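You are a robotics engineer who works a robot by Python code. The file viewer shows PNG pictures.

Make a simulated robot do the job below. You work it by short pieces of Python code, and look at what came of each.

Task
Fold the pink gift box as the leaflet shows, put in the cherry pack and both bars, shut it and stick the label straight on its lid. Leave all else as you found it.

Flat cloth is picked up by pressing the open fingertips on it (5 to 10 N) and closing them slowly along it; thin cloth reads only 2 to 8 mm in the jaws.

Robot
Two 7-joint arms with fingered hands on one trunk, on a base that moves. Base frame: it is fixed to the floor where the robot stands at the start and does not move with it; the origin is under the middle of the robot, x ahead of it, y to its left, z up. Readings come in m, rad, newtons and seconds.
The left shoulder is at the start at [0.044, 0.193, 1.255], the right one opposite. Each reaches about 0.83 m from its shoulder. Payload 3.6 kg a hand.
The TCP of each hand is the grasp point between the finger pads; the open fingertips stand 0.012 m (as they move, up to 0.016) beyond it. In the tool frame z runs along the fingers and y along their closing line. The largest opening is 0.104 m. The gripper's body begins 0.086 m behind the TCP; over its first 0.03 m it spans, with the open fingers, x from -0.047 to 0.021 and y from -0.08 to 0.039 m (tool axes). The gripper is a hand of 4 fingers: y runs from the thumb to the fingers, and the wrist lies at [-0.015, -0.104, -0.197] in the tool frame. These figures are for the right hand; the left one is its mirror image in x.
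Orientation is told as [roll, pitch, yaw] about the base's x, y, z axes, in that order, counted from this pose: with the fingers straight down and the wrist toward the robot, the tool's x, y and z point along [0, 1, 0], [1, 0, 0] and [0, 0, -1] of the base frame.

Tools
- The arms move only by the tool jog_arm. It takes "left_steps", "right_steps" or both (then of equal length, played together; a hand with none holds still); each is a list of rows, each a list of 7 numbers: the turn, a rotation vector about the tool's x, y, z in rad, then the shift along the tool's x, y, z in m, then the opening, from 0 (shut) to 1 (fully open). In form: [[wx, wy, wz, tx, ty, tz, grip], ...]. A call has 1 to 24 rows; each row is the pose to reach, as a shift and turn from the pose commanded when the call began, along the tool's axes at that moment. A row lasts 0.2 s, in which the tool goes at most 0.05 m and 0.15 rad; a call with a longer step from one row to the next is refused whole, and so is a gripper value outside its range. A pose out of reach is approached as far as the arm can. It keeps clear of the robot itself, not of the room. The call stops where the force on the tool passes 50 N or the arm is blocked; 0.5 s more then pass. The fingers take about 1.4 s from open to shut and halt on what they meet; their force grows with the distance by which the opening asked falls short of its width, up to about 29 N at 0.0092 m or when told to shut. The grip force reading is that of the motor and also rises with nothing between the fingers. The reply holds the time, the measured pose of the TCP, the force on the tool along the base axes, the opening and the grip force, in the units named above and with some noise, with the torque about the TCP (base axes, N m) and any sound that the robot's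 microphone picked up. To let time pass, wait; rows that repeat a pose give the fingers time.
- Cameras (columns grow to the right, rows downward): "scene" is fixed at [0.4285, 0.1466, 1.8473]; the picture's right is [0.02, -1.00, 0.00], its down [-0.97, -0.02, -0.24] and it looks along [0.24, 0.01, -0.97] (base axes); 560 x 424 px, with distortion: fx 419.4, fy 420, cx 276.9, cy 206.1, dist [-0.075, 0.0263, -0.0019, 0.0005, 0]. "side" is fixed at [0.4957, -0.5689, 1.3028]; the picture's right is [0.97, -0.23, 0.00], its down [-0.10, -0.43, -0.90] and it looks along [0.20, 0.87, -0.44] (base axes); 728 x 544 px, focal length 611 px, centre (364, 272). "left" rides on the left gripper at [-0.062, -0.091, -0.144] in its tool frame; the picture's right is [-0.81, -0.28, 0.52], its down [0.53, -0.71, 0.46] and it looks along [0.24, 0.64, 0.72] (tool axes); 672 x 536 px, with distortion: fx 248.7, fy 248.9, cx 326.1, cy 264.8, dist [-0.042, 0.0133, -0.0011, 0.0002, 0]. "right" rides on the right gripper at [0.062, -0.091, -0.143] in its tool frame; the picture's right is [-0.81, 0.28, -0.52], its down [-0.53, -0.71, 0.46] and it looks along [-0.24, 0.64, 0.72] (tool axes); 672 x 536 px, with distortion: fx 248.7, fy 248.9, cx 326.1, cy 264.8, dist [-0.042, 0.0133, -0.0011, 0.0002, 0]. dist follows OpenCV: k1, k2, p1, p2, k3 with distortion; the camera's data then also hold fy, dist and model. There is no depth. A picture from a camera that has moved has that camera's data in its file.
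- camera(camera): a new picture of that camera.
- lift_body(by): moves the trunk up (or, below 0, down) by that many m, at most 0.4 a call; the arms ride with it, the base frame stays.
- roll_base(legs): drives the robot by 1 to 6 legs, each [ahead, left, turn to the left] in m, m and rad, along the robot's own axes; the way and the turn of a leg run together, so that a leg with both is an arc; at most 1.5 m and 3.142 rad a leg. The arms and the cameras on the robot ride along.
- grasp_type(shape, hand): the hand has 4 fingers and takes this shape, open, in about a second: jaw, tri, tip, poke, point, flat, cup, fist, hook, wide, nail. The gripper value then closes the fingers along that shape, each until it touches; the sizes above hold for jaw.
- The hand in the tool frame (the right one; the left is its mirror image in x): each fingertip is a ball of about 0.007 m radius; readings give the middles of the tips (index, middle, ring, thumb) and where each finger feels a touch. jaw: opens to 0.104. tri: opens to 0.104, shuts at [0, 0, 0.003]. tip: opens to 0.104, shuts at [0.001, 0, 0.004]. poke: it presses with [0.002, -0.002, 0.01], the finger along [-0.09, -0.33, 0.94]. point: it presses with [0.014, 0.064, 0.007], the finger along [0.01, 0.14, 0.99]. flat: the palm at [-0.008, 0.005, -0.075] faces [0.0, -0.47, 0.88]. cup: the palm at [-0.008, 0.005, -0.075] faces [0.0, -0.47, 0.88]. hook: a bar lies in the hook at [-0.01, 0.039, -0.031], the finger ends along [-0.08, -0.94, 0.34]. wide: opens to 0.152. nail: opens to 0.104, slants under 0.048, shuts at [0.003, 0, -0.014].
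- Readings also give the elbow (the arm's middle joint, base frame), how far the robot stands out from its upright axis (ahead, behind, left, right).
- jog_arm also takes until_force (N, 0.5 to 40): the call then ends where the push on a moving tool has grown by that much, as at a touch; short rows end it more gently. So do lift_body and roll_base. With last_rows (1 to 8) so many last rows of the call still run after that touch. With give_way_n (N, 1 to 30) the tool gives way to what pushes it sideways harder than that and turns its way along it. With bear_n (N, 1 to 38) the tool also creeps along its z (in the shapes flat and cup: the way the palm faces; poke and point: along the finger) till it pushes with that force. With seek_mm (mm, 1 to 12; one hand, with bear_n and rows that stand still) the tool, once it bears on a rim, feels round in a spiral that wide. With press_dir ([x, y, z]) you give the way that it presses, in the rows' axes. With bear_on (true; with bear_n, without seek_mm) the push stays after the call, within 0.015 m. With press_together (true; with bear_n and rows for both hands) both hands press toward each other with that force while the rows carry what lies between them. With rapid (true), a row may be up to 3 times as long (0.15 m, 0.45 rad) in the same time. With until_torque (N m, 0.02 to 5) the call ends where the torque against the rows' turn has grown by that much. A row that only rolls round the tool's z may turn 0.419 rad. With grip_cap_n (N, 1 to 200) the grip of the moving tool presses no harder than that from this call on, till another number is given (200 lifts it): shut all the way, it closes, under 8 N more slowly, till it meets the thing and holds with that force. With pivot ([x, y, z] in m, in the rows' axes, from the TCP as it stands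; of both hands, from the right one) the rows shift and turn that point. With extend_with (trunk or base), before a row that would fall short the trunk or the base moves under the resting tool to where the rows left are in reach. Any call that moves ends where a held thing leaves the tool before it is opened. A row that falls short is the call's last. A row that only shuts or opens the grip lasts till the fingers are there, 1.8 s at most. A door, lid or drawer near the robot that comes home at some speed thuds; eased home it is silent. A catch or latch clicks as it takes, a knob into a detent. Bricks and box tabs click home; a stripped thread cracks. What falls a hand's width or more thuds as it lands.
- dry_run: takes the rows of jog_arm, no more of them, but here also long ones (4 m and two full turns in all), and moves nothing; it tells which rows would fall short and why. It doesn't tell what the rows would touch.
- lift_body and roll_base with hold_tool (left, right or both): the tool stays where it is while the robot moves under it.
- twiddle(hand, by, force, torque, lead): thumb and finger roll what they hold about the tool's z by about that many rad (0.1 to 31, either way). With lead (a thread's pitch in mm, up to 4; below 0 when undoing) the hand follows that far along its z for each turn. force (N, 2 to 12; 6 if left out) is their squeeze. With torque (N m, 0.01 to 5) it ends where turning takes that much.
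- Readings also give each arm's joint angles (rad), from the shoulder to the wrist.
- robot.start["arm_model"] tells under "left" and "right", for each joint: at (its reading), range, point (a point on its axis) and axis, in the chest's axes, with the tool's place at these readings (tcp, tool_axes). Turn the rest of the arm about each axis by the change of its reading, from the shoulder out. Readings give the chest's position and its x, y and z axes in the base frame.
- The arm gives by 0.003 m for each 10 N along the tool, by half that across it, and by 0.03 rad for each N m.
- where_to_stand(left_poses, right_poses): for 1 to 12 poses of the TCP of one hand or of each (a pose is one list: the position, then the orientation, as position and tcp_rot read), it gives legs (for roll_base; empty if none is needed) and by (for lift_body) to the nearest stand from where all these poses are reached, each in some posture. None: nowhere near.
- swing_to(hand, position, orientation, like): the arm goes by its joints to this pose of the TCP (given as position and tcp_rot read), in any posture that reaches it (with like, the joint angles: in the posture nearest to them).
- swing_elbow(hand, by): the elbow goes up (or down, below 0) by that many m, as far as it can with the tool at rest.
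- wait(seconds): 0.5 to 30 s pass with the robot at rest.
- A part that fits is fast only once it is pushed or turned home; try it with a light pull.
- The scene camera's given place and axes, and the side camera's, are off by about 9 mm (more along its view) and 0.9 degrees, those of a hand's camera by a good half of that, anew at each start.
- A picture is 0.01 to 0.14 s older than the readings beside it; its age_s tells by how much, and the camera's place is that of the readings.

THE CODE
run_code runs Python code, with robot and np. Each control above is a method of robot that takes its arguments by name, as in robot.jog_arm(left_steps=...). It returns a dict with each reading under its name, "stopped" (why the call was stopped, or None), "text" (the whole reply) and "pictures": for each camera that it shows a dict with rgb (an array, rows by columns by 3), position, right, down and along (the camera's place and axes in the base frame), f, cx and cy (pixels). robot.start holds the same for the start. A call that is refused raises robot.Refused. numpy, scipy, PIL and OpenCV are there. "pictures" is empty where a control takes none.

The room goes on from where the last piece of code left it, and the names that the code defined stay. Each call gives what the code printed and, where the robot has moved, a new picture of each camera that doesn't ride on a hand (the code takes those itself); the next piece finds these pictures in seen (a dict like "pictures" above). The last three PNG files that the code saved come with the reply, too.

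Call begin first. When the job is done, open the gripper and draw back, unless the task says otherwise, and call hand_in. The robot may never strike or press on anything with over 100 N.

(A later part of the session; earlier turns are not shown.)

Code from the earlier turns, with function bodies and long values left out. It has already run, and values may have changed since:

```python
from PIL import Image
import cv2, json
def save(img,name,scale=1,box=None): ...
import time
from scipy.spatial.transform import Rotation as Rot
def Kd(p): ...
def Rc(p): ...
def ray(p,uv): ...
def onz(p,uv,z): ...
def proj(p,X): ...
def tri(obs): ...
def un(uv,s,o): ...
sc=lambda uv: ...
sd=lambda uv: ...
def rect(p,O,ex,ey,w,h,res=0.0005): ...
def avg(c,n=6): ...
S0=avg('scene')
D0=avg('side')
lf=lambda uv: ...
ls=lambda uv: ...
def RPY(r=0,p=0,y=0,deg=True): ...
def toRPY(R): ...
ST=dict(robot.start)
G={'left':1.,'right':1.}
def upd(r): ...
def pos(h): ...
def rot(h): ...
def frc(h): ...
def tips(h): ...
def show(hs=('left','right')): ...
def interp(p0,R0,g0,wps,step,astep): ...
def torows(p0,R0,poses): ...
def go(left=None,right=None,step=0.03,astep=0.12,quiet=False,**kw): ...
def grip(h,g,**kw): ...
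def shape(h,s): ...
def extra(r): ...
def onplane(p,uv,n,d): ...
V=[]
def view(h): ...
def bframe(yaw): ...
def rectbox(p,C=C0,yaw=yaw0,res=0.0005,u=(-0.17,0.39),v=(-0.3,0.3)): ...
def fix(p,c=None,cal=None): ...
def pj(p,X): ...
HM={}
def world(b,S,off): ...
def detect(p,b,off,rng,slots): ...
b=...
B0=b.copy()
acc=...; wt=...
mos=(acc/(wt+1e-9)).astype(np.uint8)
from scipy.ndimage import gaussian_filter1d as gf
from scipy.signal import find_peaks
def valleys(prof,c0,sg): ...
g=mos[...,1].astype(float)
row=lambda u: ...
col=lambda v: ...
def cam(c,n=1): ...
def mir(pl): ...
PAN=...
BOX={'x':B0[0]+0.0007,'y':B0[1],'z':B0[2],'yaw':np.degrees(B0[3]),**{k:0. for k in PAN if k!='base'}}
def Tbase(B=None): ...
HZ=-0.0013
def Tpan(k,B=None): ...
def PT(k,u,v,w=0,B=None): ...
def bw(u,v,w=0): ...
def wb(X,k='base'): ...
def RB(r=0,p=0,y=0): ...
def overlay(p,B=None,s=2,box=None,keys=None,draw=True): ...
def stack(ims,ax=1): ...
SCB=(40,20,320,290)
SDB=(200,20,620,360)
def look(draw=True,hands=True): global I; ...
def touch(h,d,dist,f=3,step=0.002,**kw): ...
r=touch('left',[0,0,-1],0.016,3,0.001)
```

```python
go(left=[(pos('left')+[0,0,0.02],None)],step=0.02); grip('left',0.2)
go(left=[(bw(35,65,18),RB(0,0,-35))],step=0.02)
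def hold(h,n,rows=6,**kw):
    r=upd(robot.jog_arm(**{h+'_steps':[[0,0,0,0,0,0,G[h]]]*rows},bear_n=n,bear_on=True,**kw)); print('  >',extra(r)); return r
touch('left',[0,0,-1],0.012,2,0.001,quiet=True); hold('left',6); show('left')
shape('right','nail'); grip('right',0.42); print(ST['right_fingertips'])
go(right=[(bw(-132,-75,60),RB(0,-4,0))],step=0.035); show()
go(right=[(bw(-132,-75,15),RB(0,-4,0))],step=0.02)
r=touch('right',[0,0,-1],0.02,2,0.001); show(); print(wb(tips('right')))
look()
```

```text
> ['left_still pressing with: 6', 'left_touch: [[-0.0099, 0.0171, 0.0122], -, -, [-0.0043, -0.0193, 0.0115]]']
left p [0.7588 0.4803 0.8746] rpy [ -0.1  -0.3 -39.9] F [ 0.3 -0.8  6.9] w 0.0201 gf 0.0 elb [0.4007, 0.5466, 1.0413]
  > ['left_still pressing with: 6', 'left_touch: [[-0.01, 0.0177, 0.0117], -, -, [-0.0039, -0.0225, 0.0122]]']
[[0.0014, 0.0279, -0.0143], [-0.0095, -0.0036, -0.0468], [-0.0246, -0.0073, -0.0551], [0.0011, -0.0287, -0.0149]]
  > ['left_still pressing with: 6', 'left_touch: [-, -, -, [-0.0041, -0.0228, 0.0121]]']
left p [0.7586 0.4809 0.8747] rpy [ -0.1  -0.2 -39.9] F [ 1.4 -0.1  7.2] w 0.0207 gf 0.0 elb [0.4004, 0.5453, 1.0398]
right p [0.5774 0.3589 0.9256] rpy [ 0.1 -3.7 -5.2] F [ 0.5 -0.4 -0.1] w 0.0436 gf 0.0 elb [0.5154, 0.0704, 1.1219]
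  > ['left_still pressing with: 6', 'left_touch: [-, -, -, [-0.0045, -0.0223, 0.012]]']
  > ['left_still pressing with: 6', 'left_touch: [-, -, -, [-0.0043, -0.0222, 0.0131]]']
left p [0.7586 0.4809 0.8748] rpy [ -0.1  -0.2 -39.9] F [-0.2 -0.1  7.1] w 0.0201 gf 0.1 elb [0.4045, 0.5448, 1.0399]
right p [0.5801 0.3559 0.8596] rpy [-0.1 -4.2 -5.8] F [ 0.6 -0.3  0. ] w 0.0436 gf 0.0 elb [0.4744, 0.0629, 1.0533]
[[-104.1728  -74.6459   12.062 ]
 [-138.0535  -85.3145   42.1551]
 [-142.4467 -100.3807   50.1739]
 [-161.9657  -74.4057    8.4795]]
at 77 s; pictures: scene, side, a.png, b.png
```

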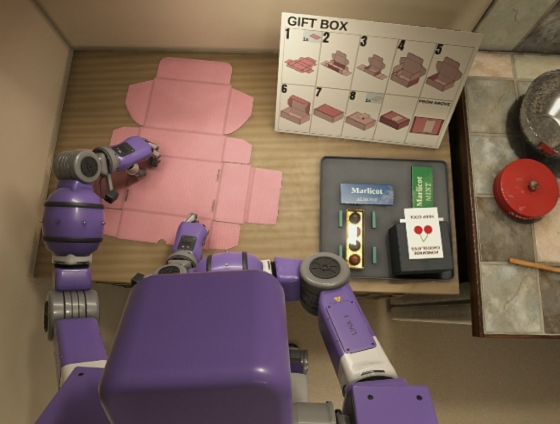

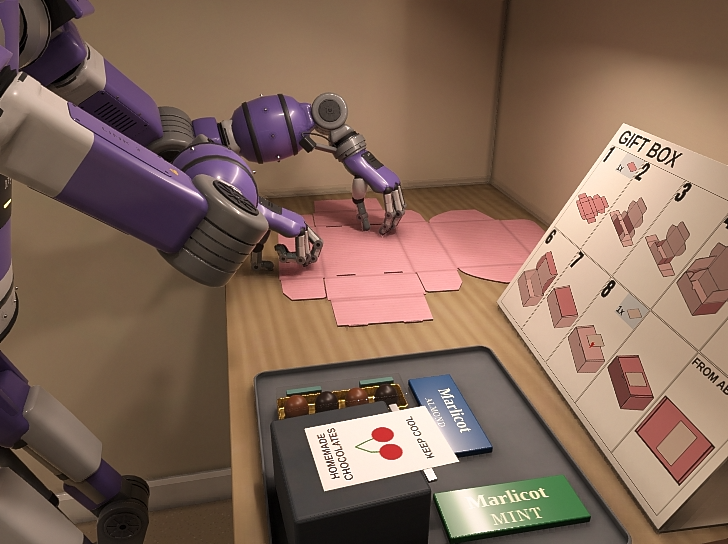

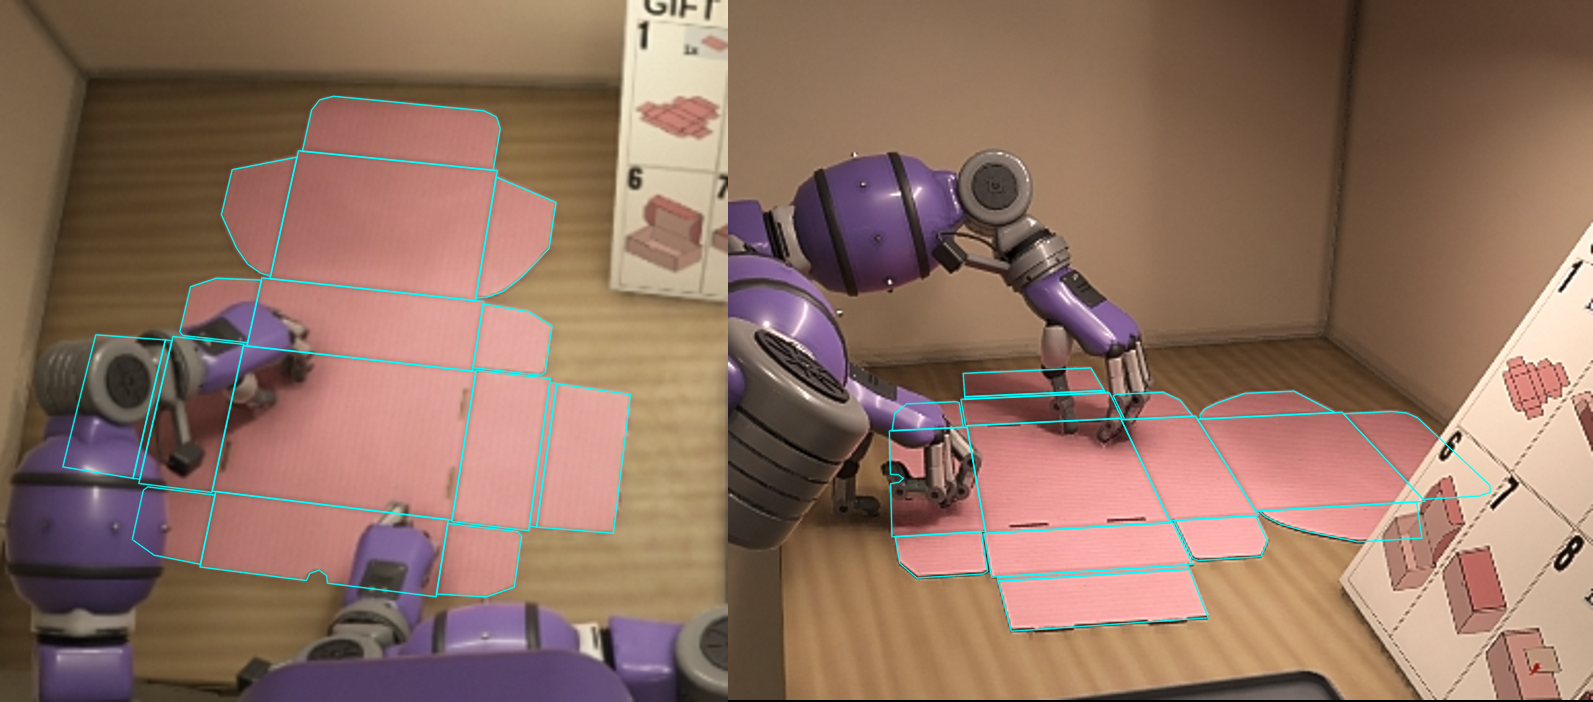

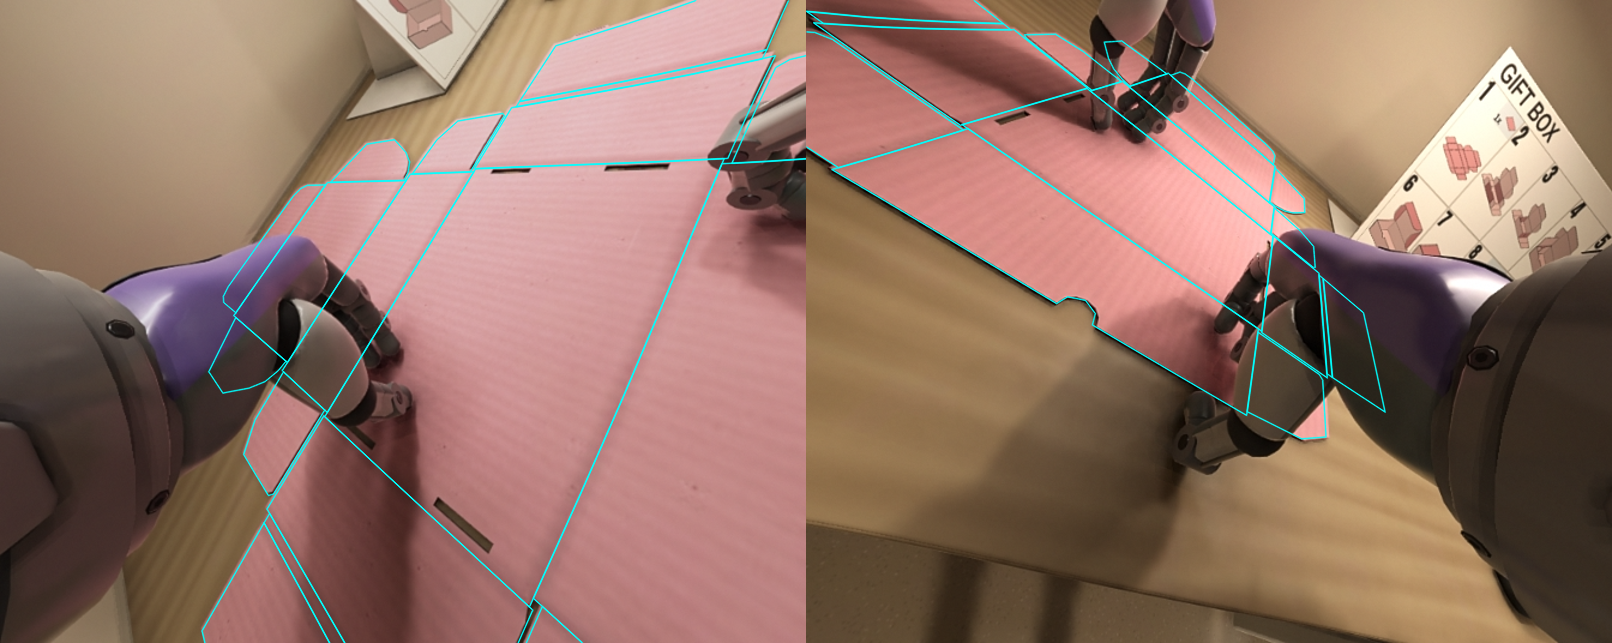

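```python
_extra2=extra
def extra(r): return [l[:150] for l in _extra2(r) if 'still pressing' not in l and '_touch' not in l]
def tch(h): return [l for l in ST['text'].split('\n') if l.startswith(h+'_touch')]
r=touch('right',[0,0,-1],0.008,2,0.0005); show('right'); print(wb(tips('right'))[[0,3]],tch('right'))
def slide(h,d,n,bear=2.5,pd=(0,0,-1),**kw):
    R=rot(h); t=R.T@np.array(d,float)
    rows=[[0,0,0,*map(float,t*(i+1)/n),G[h]] for i in range(n)]
    r=upd(robot.jog_arm(**{h+'_steps':rows},bear_n=bear,press_dir=list(map(float,R.T@np.array(pd,float))),**kw)); e=extra(r)
    if e: print('  >',e)
    return r
eu,ev=bframe(np.radians(BOX['yaw']))
for i in range(3):
    slide('right',eu*0.005,4); print(wb(tips('right'))[[0,3]].round(1).tolist(),frc('right'),frc('left'),tch('right'))
look()
```

```text
> ["stopped in row 9 (right hand): the force on the tool changed by as much as was asked; the commanded pose now lies on the row's line, as far along as t"]
STOPPED stopped in row 9 (right hand): the force on the tool changed by as much as was asked; the commanded pose now lies on the row's line, as far along as the tool got
right p [0.5784 0.3558 0.8554] rpy [-0.1 -4.1 -5.6] F [-0.7 -0.7  0. ] w 0.0436 gf 0.0 elb [0.4734, 0.061, 1.0516]
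[[-105.8106  -74.8125    7.7802]
 [-163.6144  -74.7448    4.3712]] []
[[-99.7, -76.0, 7.2], [-157.6, -75.9, 3.9]] [-1.3  0.5  2.6] [0.6 0.8 5.5] ['right_touch: [-, -, -, [-0.0015, -0.0317, -0.0069]]']
[[-95.2, -74.7, 8.1], [-153.0, -74.7, 4.7]] [-0.2  0.7  2.8] [1.1 0.7 7.4] ['right_touch: [-, -, -, [-0.0019, -0.0325, -0.0064]]']
[[-92.2, -72.4, 8.5], [-150.0, -73.8, 5.3]] [-3.5 -0.4  2.5] [ 0.9 -0.3  5.1] ['right_touch: [-, -, -, [-0.001, -0.0256, -0.0081]]']
at 84 s; pictures: scene, side, a.png, b.png
```

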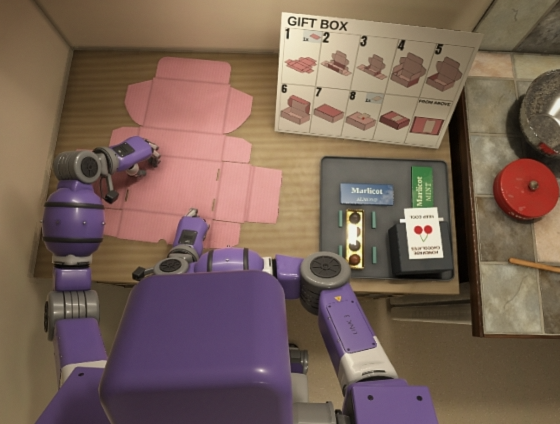

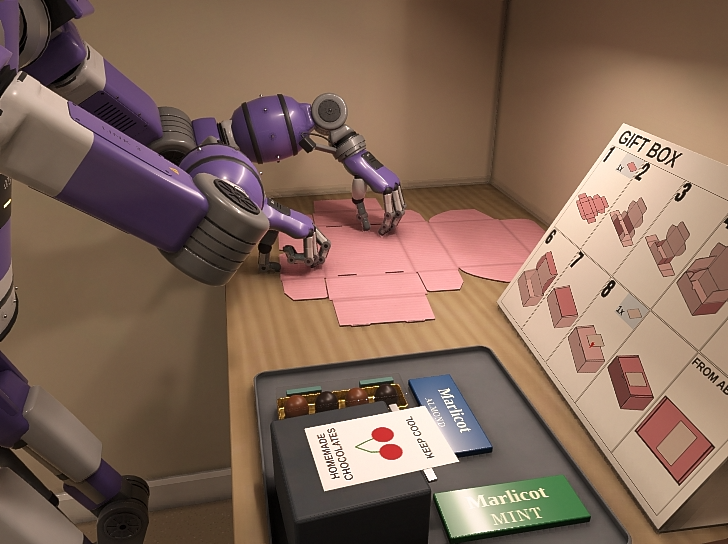

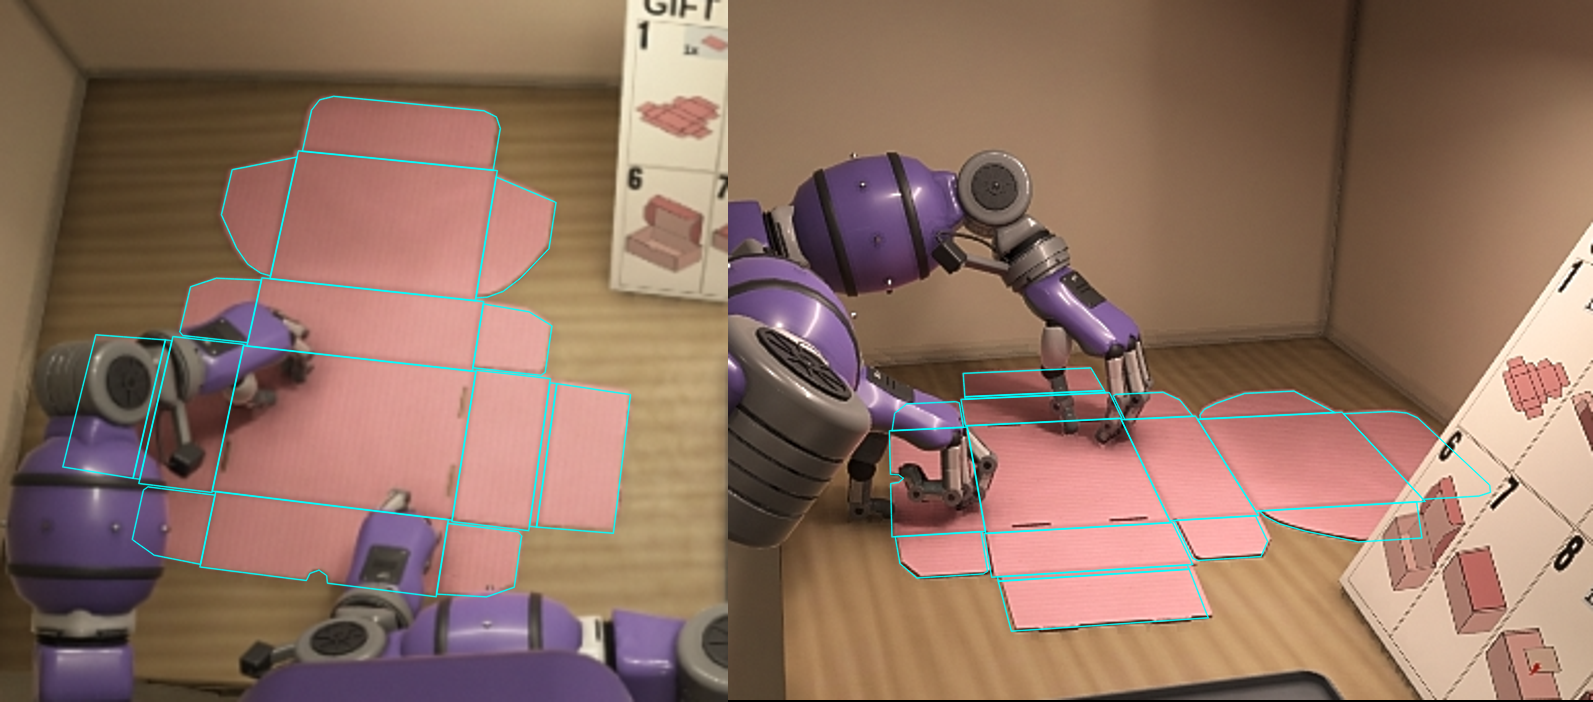

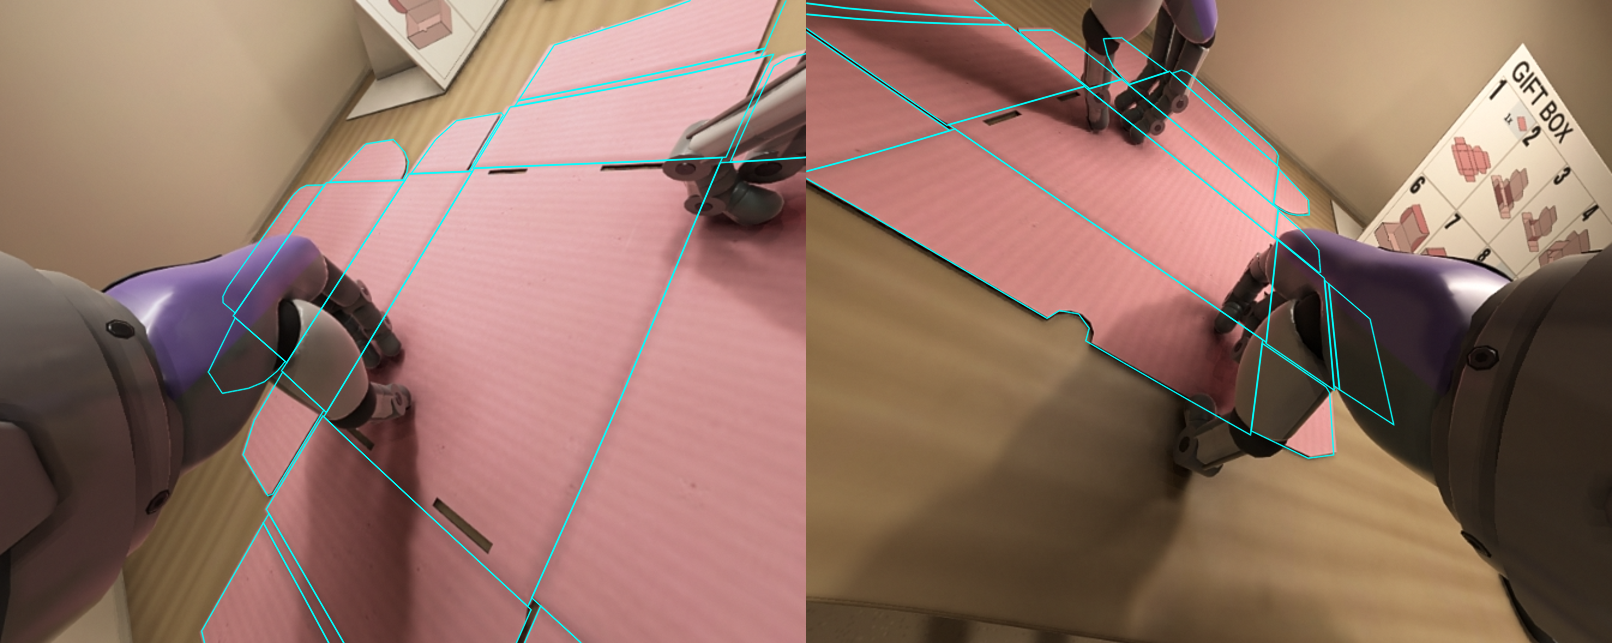

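```python
hold('left',12)
def zoom(p,X,half=60,s=5):
    u,v=pj(p,np.array(X)).astype(int); return np.array(Image.fromarray(p['rgb']).crop((u-half,v-half,u+half,v+half)).resize((2*half*s,2*half*s),Image.BICUBIC))
ims=[zoom(cam('right'),tips('right')[3],70,4)]
for i in range(2):
    slide('right',[0,0,0.005],5,bear=3,pd=eu); print(wb(tips('right'))[[0,3]].round(1).tolist(),frc('right'),frc('left'),tch('right'))
    ims.append(zoom(cam('right'),tips('right')[3],70,4))
save(stack(ims),'c.png')
look()
```

```text
> []
[[-91.2, -75.0, 11.0], [-147.7, -75.3, 7.2]] [-2.5 -0.4 -0.4] [ 0.3  0.3 12. ] ['right_touch: [-, -, -, [-0.002, -0.0241, -0.0063]]']
[[-87.3, -75.2, 17.9], [-143.8, -75.4, 14.1]] [0.5 0.8 0.3] [ 0.7  0.2 12.6] []
at 88 s; pictures: scene, side, c.png, a.png, b.png
```

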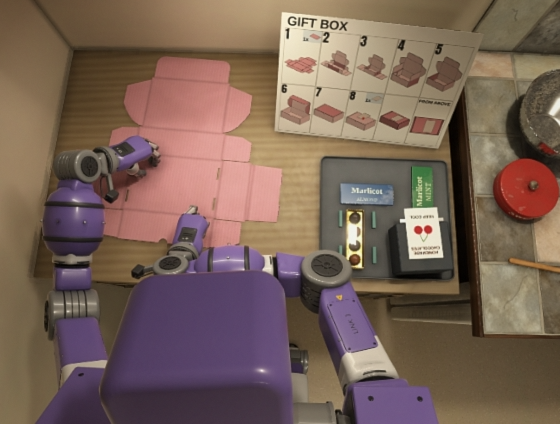

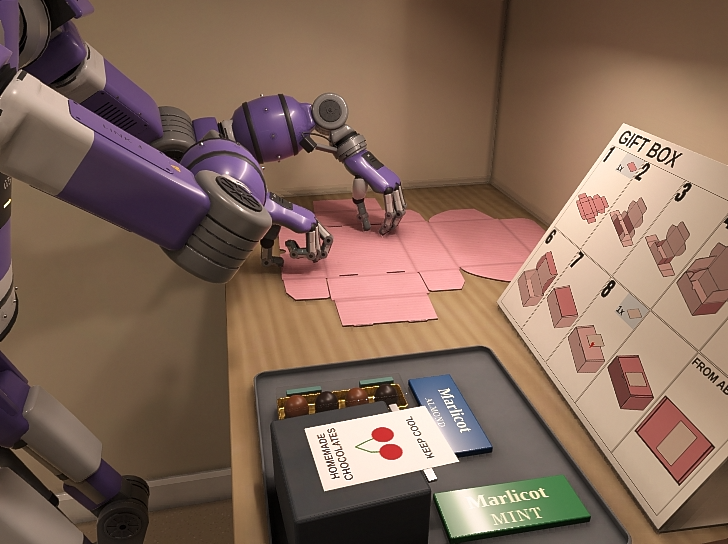

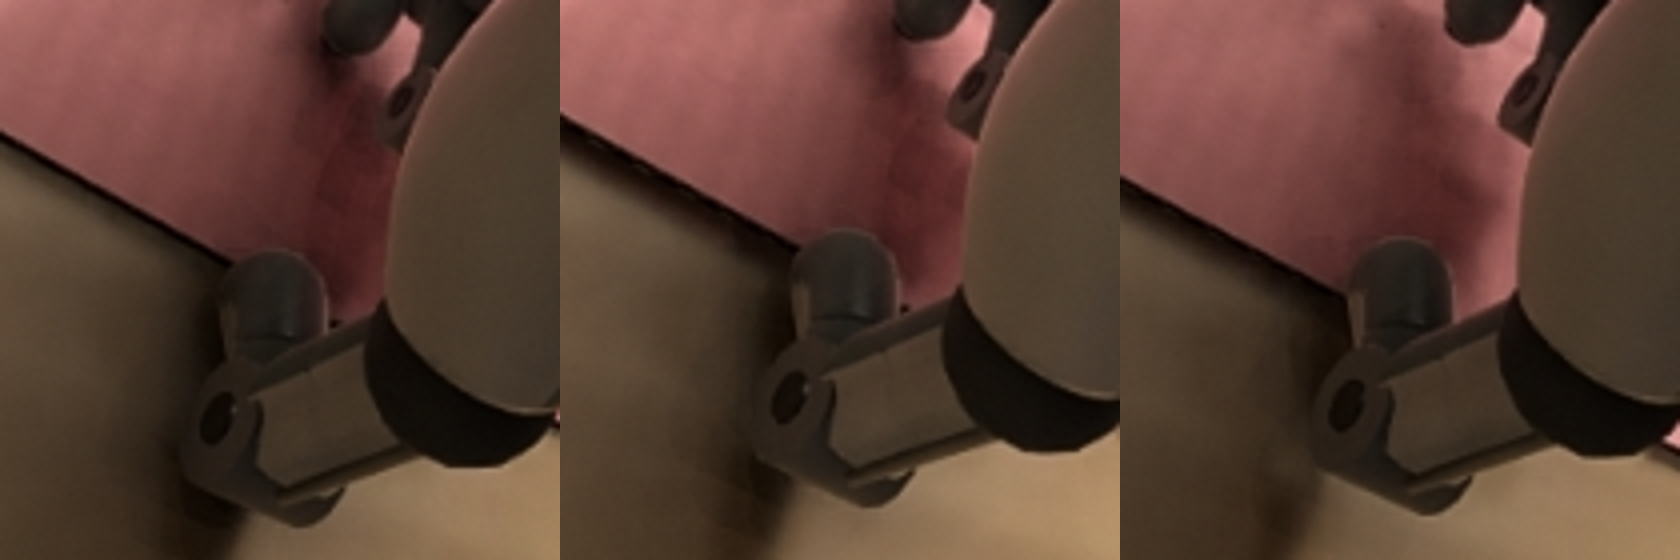

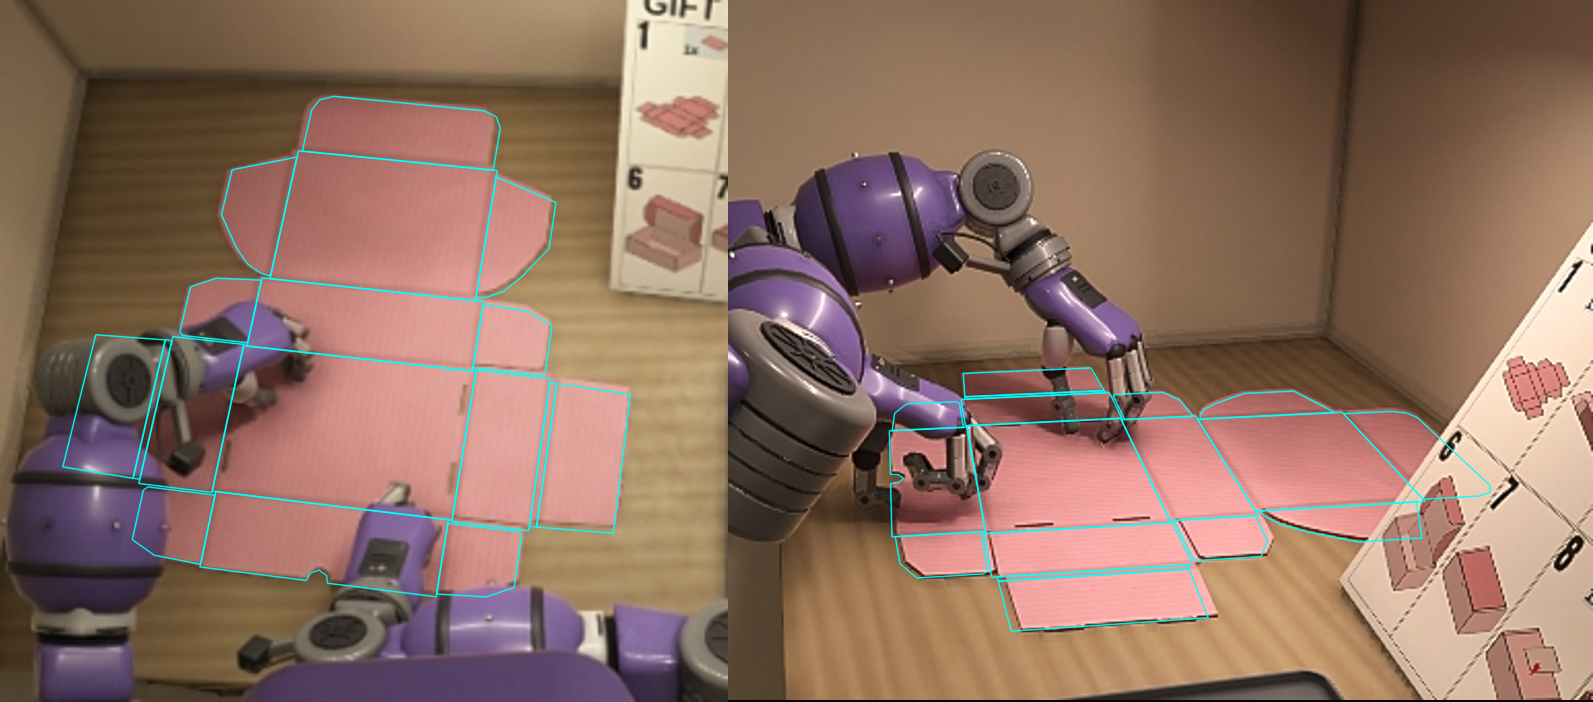

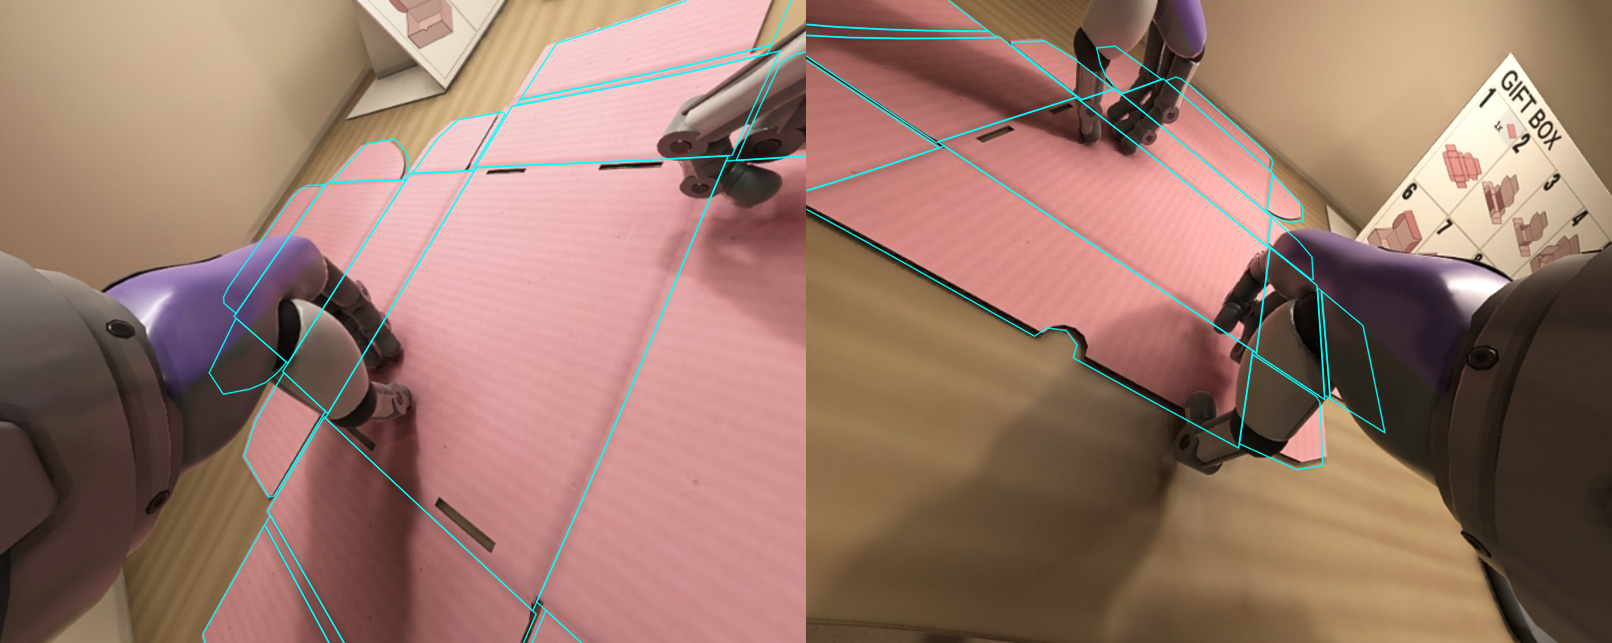

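```python
go(left=[(pos('left')+[0,0,0.05],None)],right=[(pos('right')+[0,0,0.06],None),([0.60,0.2,0.98],RB(0,0,10))],step=0.03)
def classes(p):
    if 'cls' in p: return p['cls']
    I=cv2.GaussianBlur(p['rgb'],(0,0),0.6).astype(float); R,Gc,Bc=I[...,0],I[...,1],I[...,2]
    t=(Bc-Gc)/np.maximum(R-np.minimum(Gc,Bc),1); sat=(R-np.minimum(Gc,Bc))/np.maximum(R,1)
    th={'scene':-0.27,'side':-0.22,'left':-0.22,'right':-0.24}[p['hand']]
    ok=(R>Gc)&(R>Bc)&(R>35)
    pink=ok&(t>th)&(t<0.55)&(sat>0.16); bg=ok&(t<=th)&(sat>0.27)
    c=pink.astype(np.float32)-bg
    if p['hand'] in HM: c[HM[p['hand']]>0]=0
    if p['hand']=='scene': c[:150,274:]=0; c[:,318:]=0
    if p['hand']=='side':
        m=np.zeros(c.shape,np.uint8); cv2.fillPoly(m,[np.array([(497,302),(622,122),(728,150),(728,544),(240,544),(250,372),(490,345),(530,345)])],1); c[m>0]=0
    p['cls']=c; return c
def render(p,B,ss=2):
    h,w=p['rgb'].shape[:2]; m=np.zeros((h*ss,w*ss),np.uint8); Rm=Rc(p)
    for k in PAN:
        T=Tpan(k,B); pl=np.array(PAN[k][3])/1000; X=np.c_[pl,np.full(len(pl),-0.001)]@T[:3,:3].T+T[:3,3]
        Y=(X-p['position'])@Rm.T
        if p['hand'] in HM:
            for n in ([1,0,1.6],[-1,0,1.6],[0,1,1.3],[0,-1,1.3]):
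                d=Y@n; out=[]
                for i in range(len(Y)):
                    j=(i+1)%len(Y)
                    if d[i]>0: out.append(Y[i])
                    if (d[i]>0)!=(d[j]>0): out.append(Y[i]+(Y[j]-Y[i])*d[i]/(d[i]-d[j]))
                Y=np.array(out)
                if len(Y)<3: break
            if len(Y)<3: continue
            Y=(Y[:,None]+(np.roll(Y,-1,0)-Y)[:,None]*np.linspace(0,1,5,endpoint=False)[None,:,None]).reshape(-1,3)
        uv=(pj(p,Y@Rm+p['position'])+.5)*ss-.5
        cv2.fillPoly(m,[(uv*16).round().astype(np.int32)],1,cv2.LINE_8,4)
    return m
def score(B,ims):
    s=0
    for p in ims:
        if 'c2' not in p: p['c2']=cv2.resize(classes(p),None,fx=2,fy=2,interpolation=cv2.INTER_LINEAR)
        s+=cv2.sumElems(p['c2']*render(p,B))[0]/4*(1 if p['hand'] not in HM else 0.25)
    return s
def fit(keys,ims=None,rng=1.,B=None,levels=(8,4,2,1,.5,.25),verbose=True):
    ims=ims or [I['scene'],I['side']]; B=B if B is not None else BOX; best=score(B,ims)
    unit=lambda k:0.001 if k in'xyz' and len(k)==1 else (0.3 if k in('yaw','pitch','roll') else 1.)
    for lv in levels:
        for it in range(12):
            imp=False
            for k in keys:
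                for sg in(1,-1):
                    while True:
                        C=dict(B); C[k]=B.get(k,0)+sg*lv*rng*unit(k); s=score(C,ims)
                        if s>best: best=s; B[k]=C[k]; imp=True
                        else: break
            if not imp: break
    if verbose: print({k:round(float(B[k]),4 if len(k)==1 else 1) for k in keys if k in B})
look(False); t0=time.time()
for c in I:
    Bq=dict(BOX); fit(['x','y','yaw'],[I[c]],B=Bq,levels=(4,2,1,.5,.25))
fit(['x','y','yaw'],list(I.values()),levels=(2,1,.5,.25)); print(time.time()-t0)
save(stack([((classes(I[c])+1)*127).astype(np.uint8)[...,None].repeat(3,2) for c in I]),'c.png',0.7)
Sf=fix(S0)
print([onz(Sf,uv,0.860) for uv in [(35,278),(250,289),(458,294),(74,50),(270,55)]])
save(rect(Sf,[0.56,0.8,0.860],[0,-1,0],[-1,0,0],1.2,0.14,0.001),'b.png',1.3)
save(rect(fix(V[0]),[0.56,0.8,0.860],[0,-1,0],[-1,0,0],1.2,0.14,0.001),'a.png',1.3)
```

```text
{'x': 0.7199, 'y': 0.4198, 'yaw': -4.6}
{'x': 0.7202, 'y': 0.4198, 'yaw': -4.4}
{'x': 0.7202, 'y': 0.418, 'yaw': -4.5}
{'x': 0.7197, 'y': 0.421, 'yaw': -4.6}
{'x': 0.7199, 'y': 0.4195, 'yaw': -4.5}
3.454725742340088
[array([0.4776, 0.7364, 0.86  ]), array([0.4694, 0.2151, 0.86  ]), array([ 0.4671, -0.2764,  0.86  ]), array([1.1035, 0.7325, 0.86  ]), array([1.0934, 0.1863, 0.86  ])]
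at 90 s; pictures: scene, side, c.png, b.png, a.png
```

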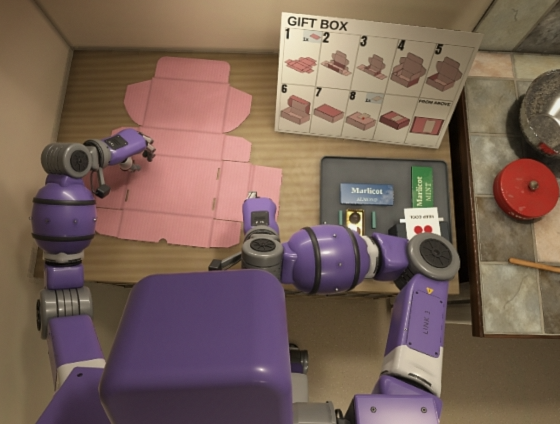

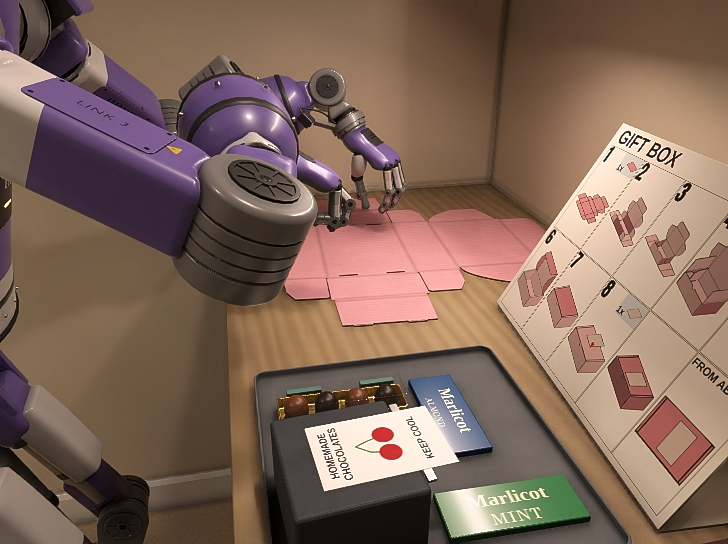

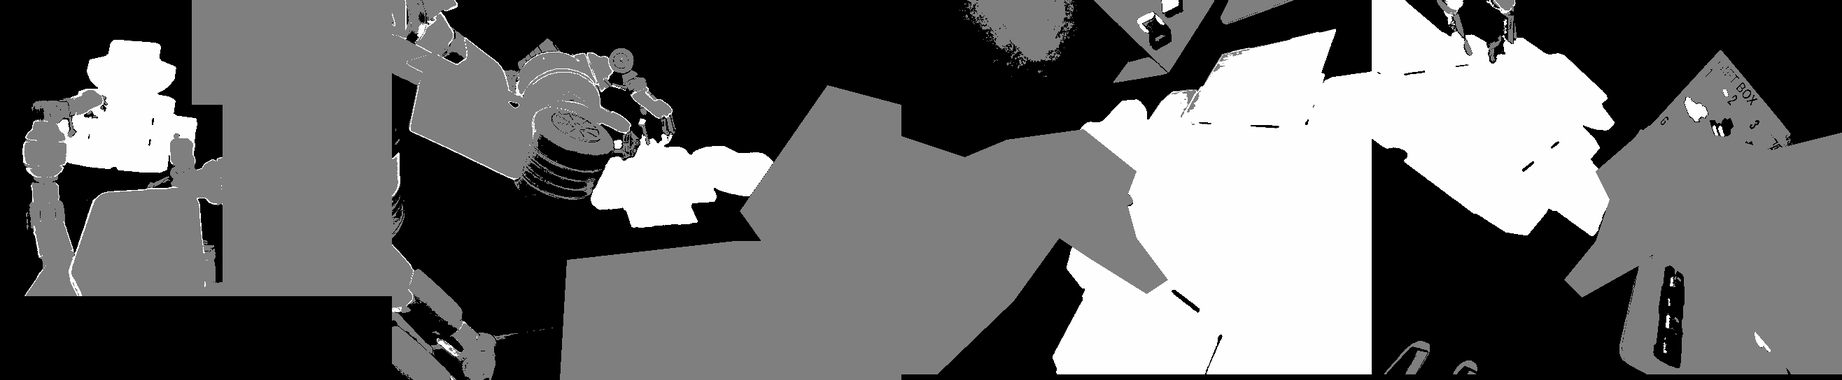

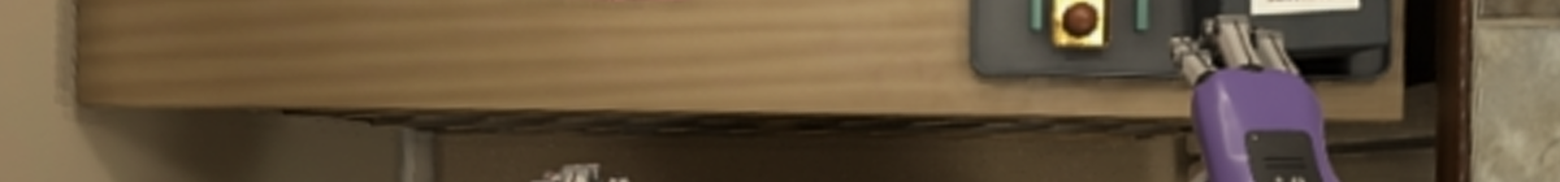

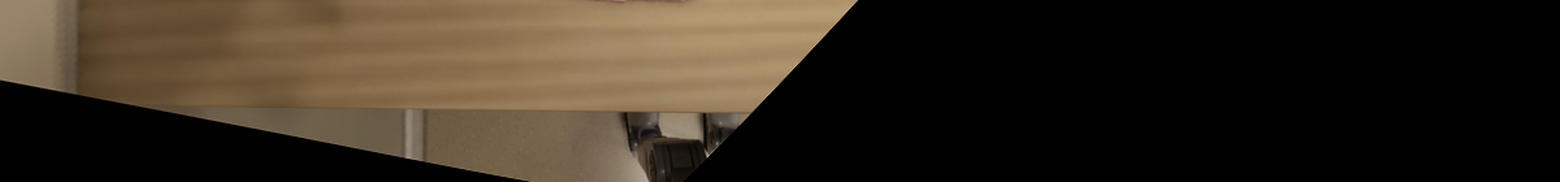

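```python
Df=fix(D0)
s6=lambda uv:un(uv,6,(310,145)); d3=lambda uv:un(uv,3,(240,330))
for k,(a,b_) in {'labFL':((565,382),(556,228)),'labFR':((762,374),(657,396)),'labNR':((800,677),(253,483)),'labNL':((594,685),(194,295)),
 'blueFL':((183,232),(629,133)),'blueFR':((501,238),(757,349)),'blueNL':((186,350),(504,147)),'greenFL':((612,129),(971,435)),'greenFR':((735,133),(1051,559))}.items(): print(k,*tri([(Sf,s6(a)),(Df,d3(b_))]))
go(right=[([0.60,0.12,1.03],RB(0,0,10))])
shape('left','jaw')
r=upd(robot.roll_base(legs=[[-0.09,0.0,0]])); print(r['stopped'],ST['robot x, y, heading'])
go(left=[(bw(10,10,40),RB(0,0,-30))],step=0.03); go(left=[(bw(10,10,17),None)],step=0.02)
touch('left',[0,0,-1],0.012,2,0.001,quiet=True); hold('left',5); show('left'); print(tch('left'))
```

```text
labFL [ 0.6529 -0.1308  0.9409] [0.0003385559632332321, 0.00033855596323299113]
labFR [ 0.6575 -0.2066  0.9406] [4.341487676562481e-05, 4.341487676553995e-05]
labNR [ 0.543  -0.2133  0.9412] [0.0004502386350431968, 0.00045023863504296314]
labNL [ 0.5387 -0.1364  0.9408] [0.0003564118851721016, 0.0003564118851722528]
blueFL [0.7306 0.0028 0.872 ] [0.0008837579605269005, 0.0008837579605268686]
blueFR [ 0.7292 -0.1274  0.8744] [0.0004531893337195191, 0.0004531893337194594]
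blueNL [0.6792 0.0027 0.874 ] [4.567076565884261e-05, 4.5670765658780465e-05]
greenFL [ 0.7797 -0.1774  0.8717] [0.0006155101252606377, 0.0006155101252603225]
greenFR [ 0.7779 -0.2286  0.8726] [0.0005669094180775924, 0.0005669094180774408]
None [0.1089, 0.1907, 0.002]
  > []
left p [0.7329 0.4271 0.873 ] rpy [  0.2  -0.5 -34.7] F [-1.4  1.1  3.8] w 0.0974 gf 0.1 elb [0.3639, 0.4996, 1.0549]
['left_touch: [-, [0.0089, 0.0616, 0.0109], -, -]']
at 99 s; pictures: scene, side
```

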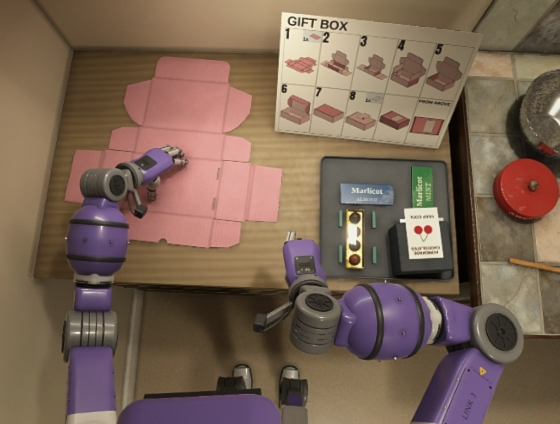

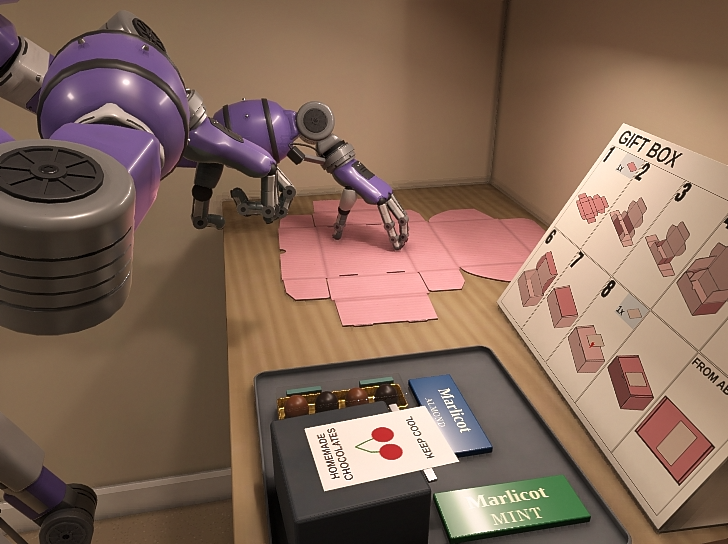

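```python
def bearmove(h,p1,R1,bear,step=0.008,astep=0.03,pd=(0,0,-1),**kw):
    p0,R0=pos(h),rot(h); T=interp(p0,R0,G[h],[(p1,R1)],step,astep)
    assert len(T)<=23,len(T)
    T.append(T[-1])
    r=upd(robot.jog_arm(**{h+'_steps':torows(p0,R0,T)},bear_n=bear,press_dir=list(map(float,R0.T@np.array(pd,float))),**kw)); e=extra(r)
    if e: print('  >',e)
    return r
Rz=lambda a:Rot.from_euler('z',a,degrees=True).as_matrix()
bearmove('left',pos('left'),RB(0,-1.6,-30),5,astep=0.005); print(tch('left'),frc('left'),ST['left_torque'])
bearmove('left',pos('left')+[-0.06,-0.012,0],Rz(2)@rot('left'),5); show('left'); print(tch('left'))
BOX['x']-=0.06; BOX['y']-=0.012; BOX['yaw']+=2
look(False); fit(['x','y','yaw'])
```

```text
['left_touch: [-, [0.01, 0.0623, 0.0127], -, [0.0002, -0.0596, 0.0086]]'] [-1.3  0.4  4.6] [-0.11, -0.22, -0.03]
left p [0.6725 0.4156 0.8734] rpy [  0.1  -1.2 -32.2] F [1.9 0.4 4.7] w 0.0937 gf 0.0 elb [0.306, 0.5209, 1.0173]
['left_touch: [-, [0.0072, 0.0624, 0.0123], -, [-0.0045, -0.0603, 0.0091]]']
{'x': 0.7187, 'y': 0.4195, 'yaw': -4.1}
at 105 s; pictures: scene, side, a.png, b.png
```

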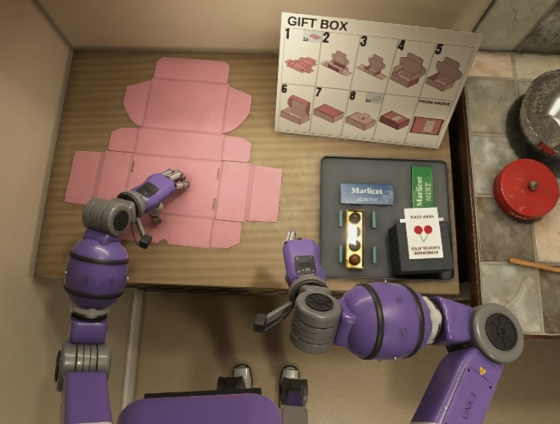

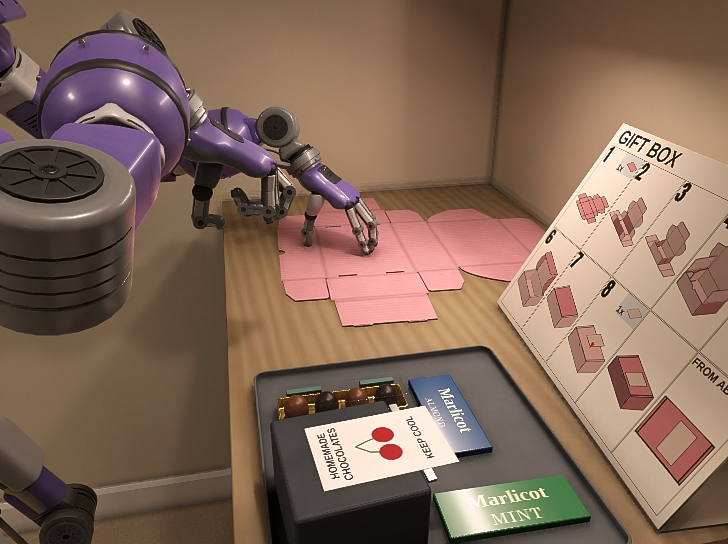

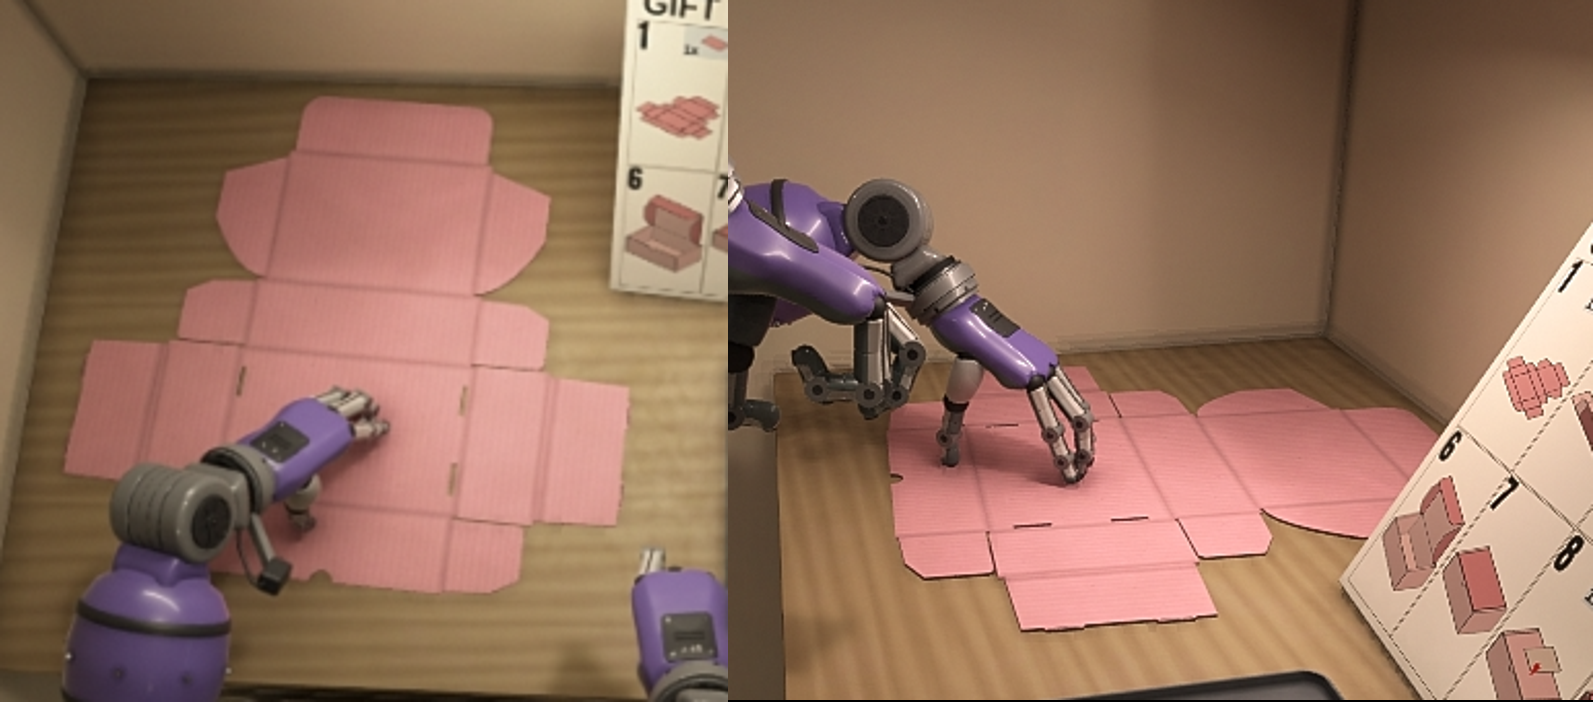

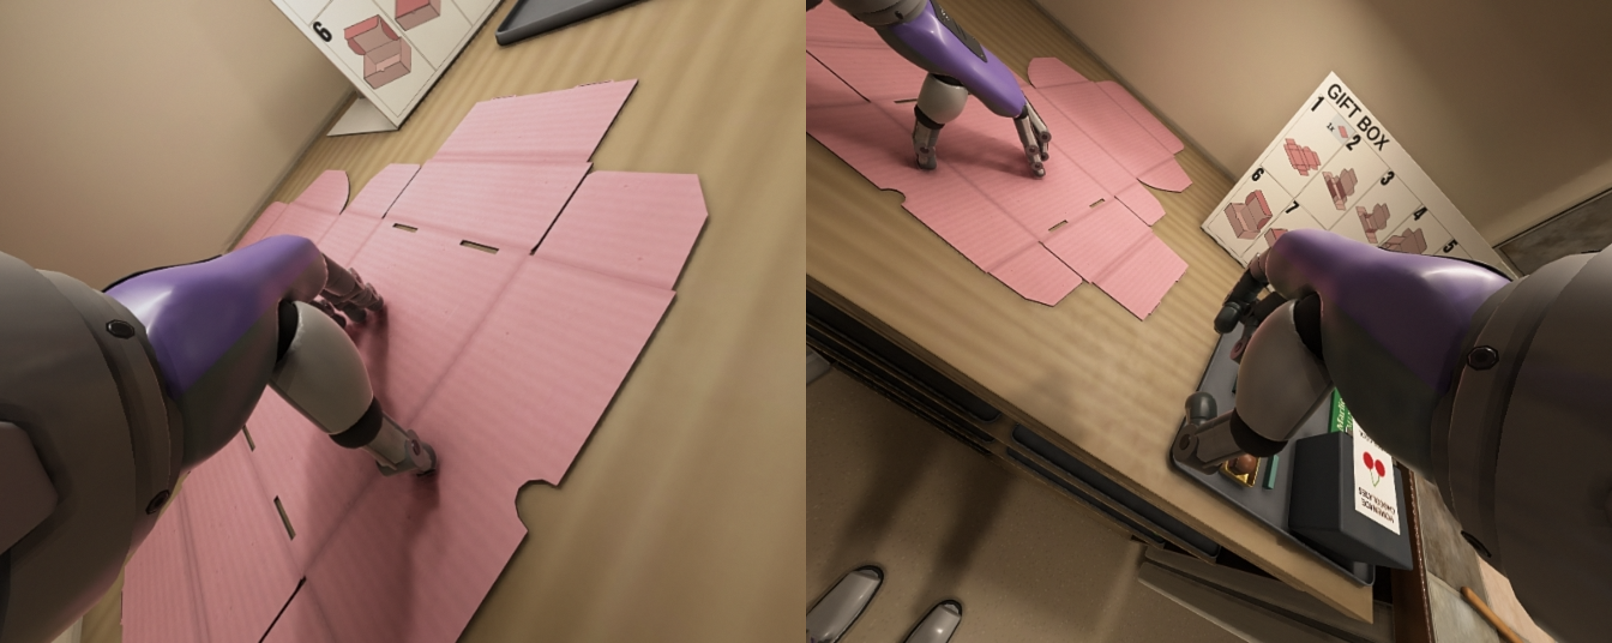

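```python
go(left=[(pos('left')+[0,0,0.03],None)]); shape('left','wide'); print(ST['left_fingertips'])
go(left=[(bw(10,0,25),RB(0,0,-35))],step=0.03)
touch('left',[0,0,-1],0.04,2,0.002,quiet=True); hold('left',5); show('left'); print(tch('left'),ST['left_torque'],wb(tips('left')))
p=cam('side'); save(stack([zoom(p,pos('left'),100,4),zoom(cam('right'),pos('left'),100,4)]),'c.png')
```

```text
[[-0.0052, 0.0821, -0.0141], [0.0112, 0.0809, -0.0109], [0.0284, 0.0787, -0.0128], [-0.0002, -0.0826, -0.0142]]
  > []
left p [0.7286 0.4191 0.8562] rpy [  0.1  -0.5 -39. ] F [-0.8  0.5  5.1] w 0.1509 gf 0.0 elb [0.3662, 0.4937, 1.0531]
['left_touch: [-, [0.0096, 0.089, -0.0073], -, [-0.0004, -0.0841, -0.0088]]'] [-0.15, -0.27, 0.07] [[ 74.1752 -50.9067   7.173 ]
 [ 84.2773 -37.8355   6.7967]
 [ 95.2502 -24.1571  10.1248]
 [-59.3389  48.3678   6.6812]]
at 115 s; pictures: scene, side, c.png
```

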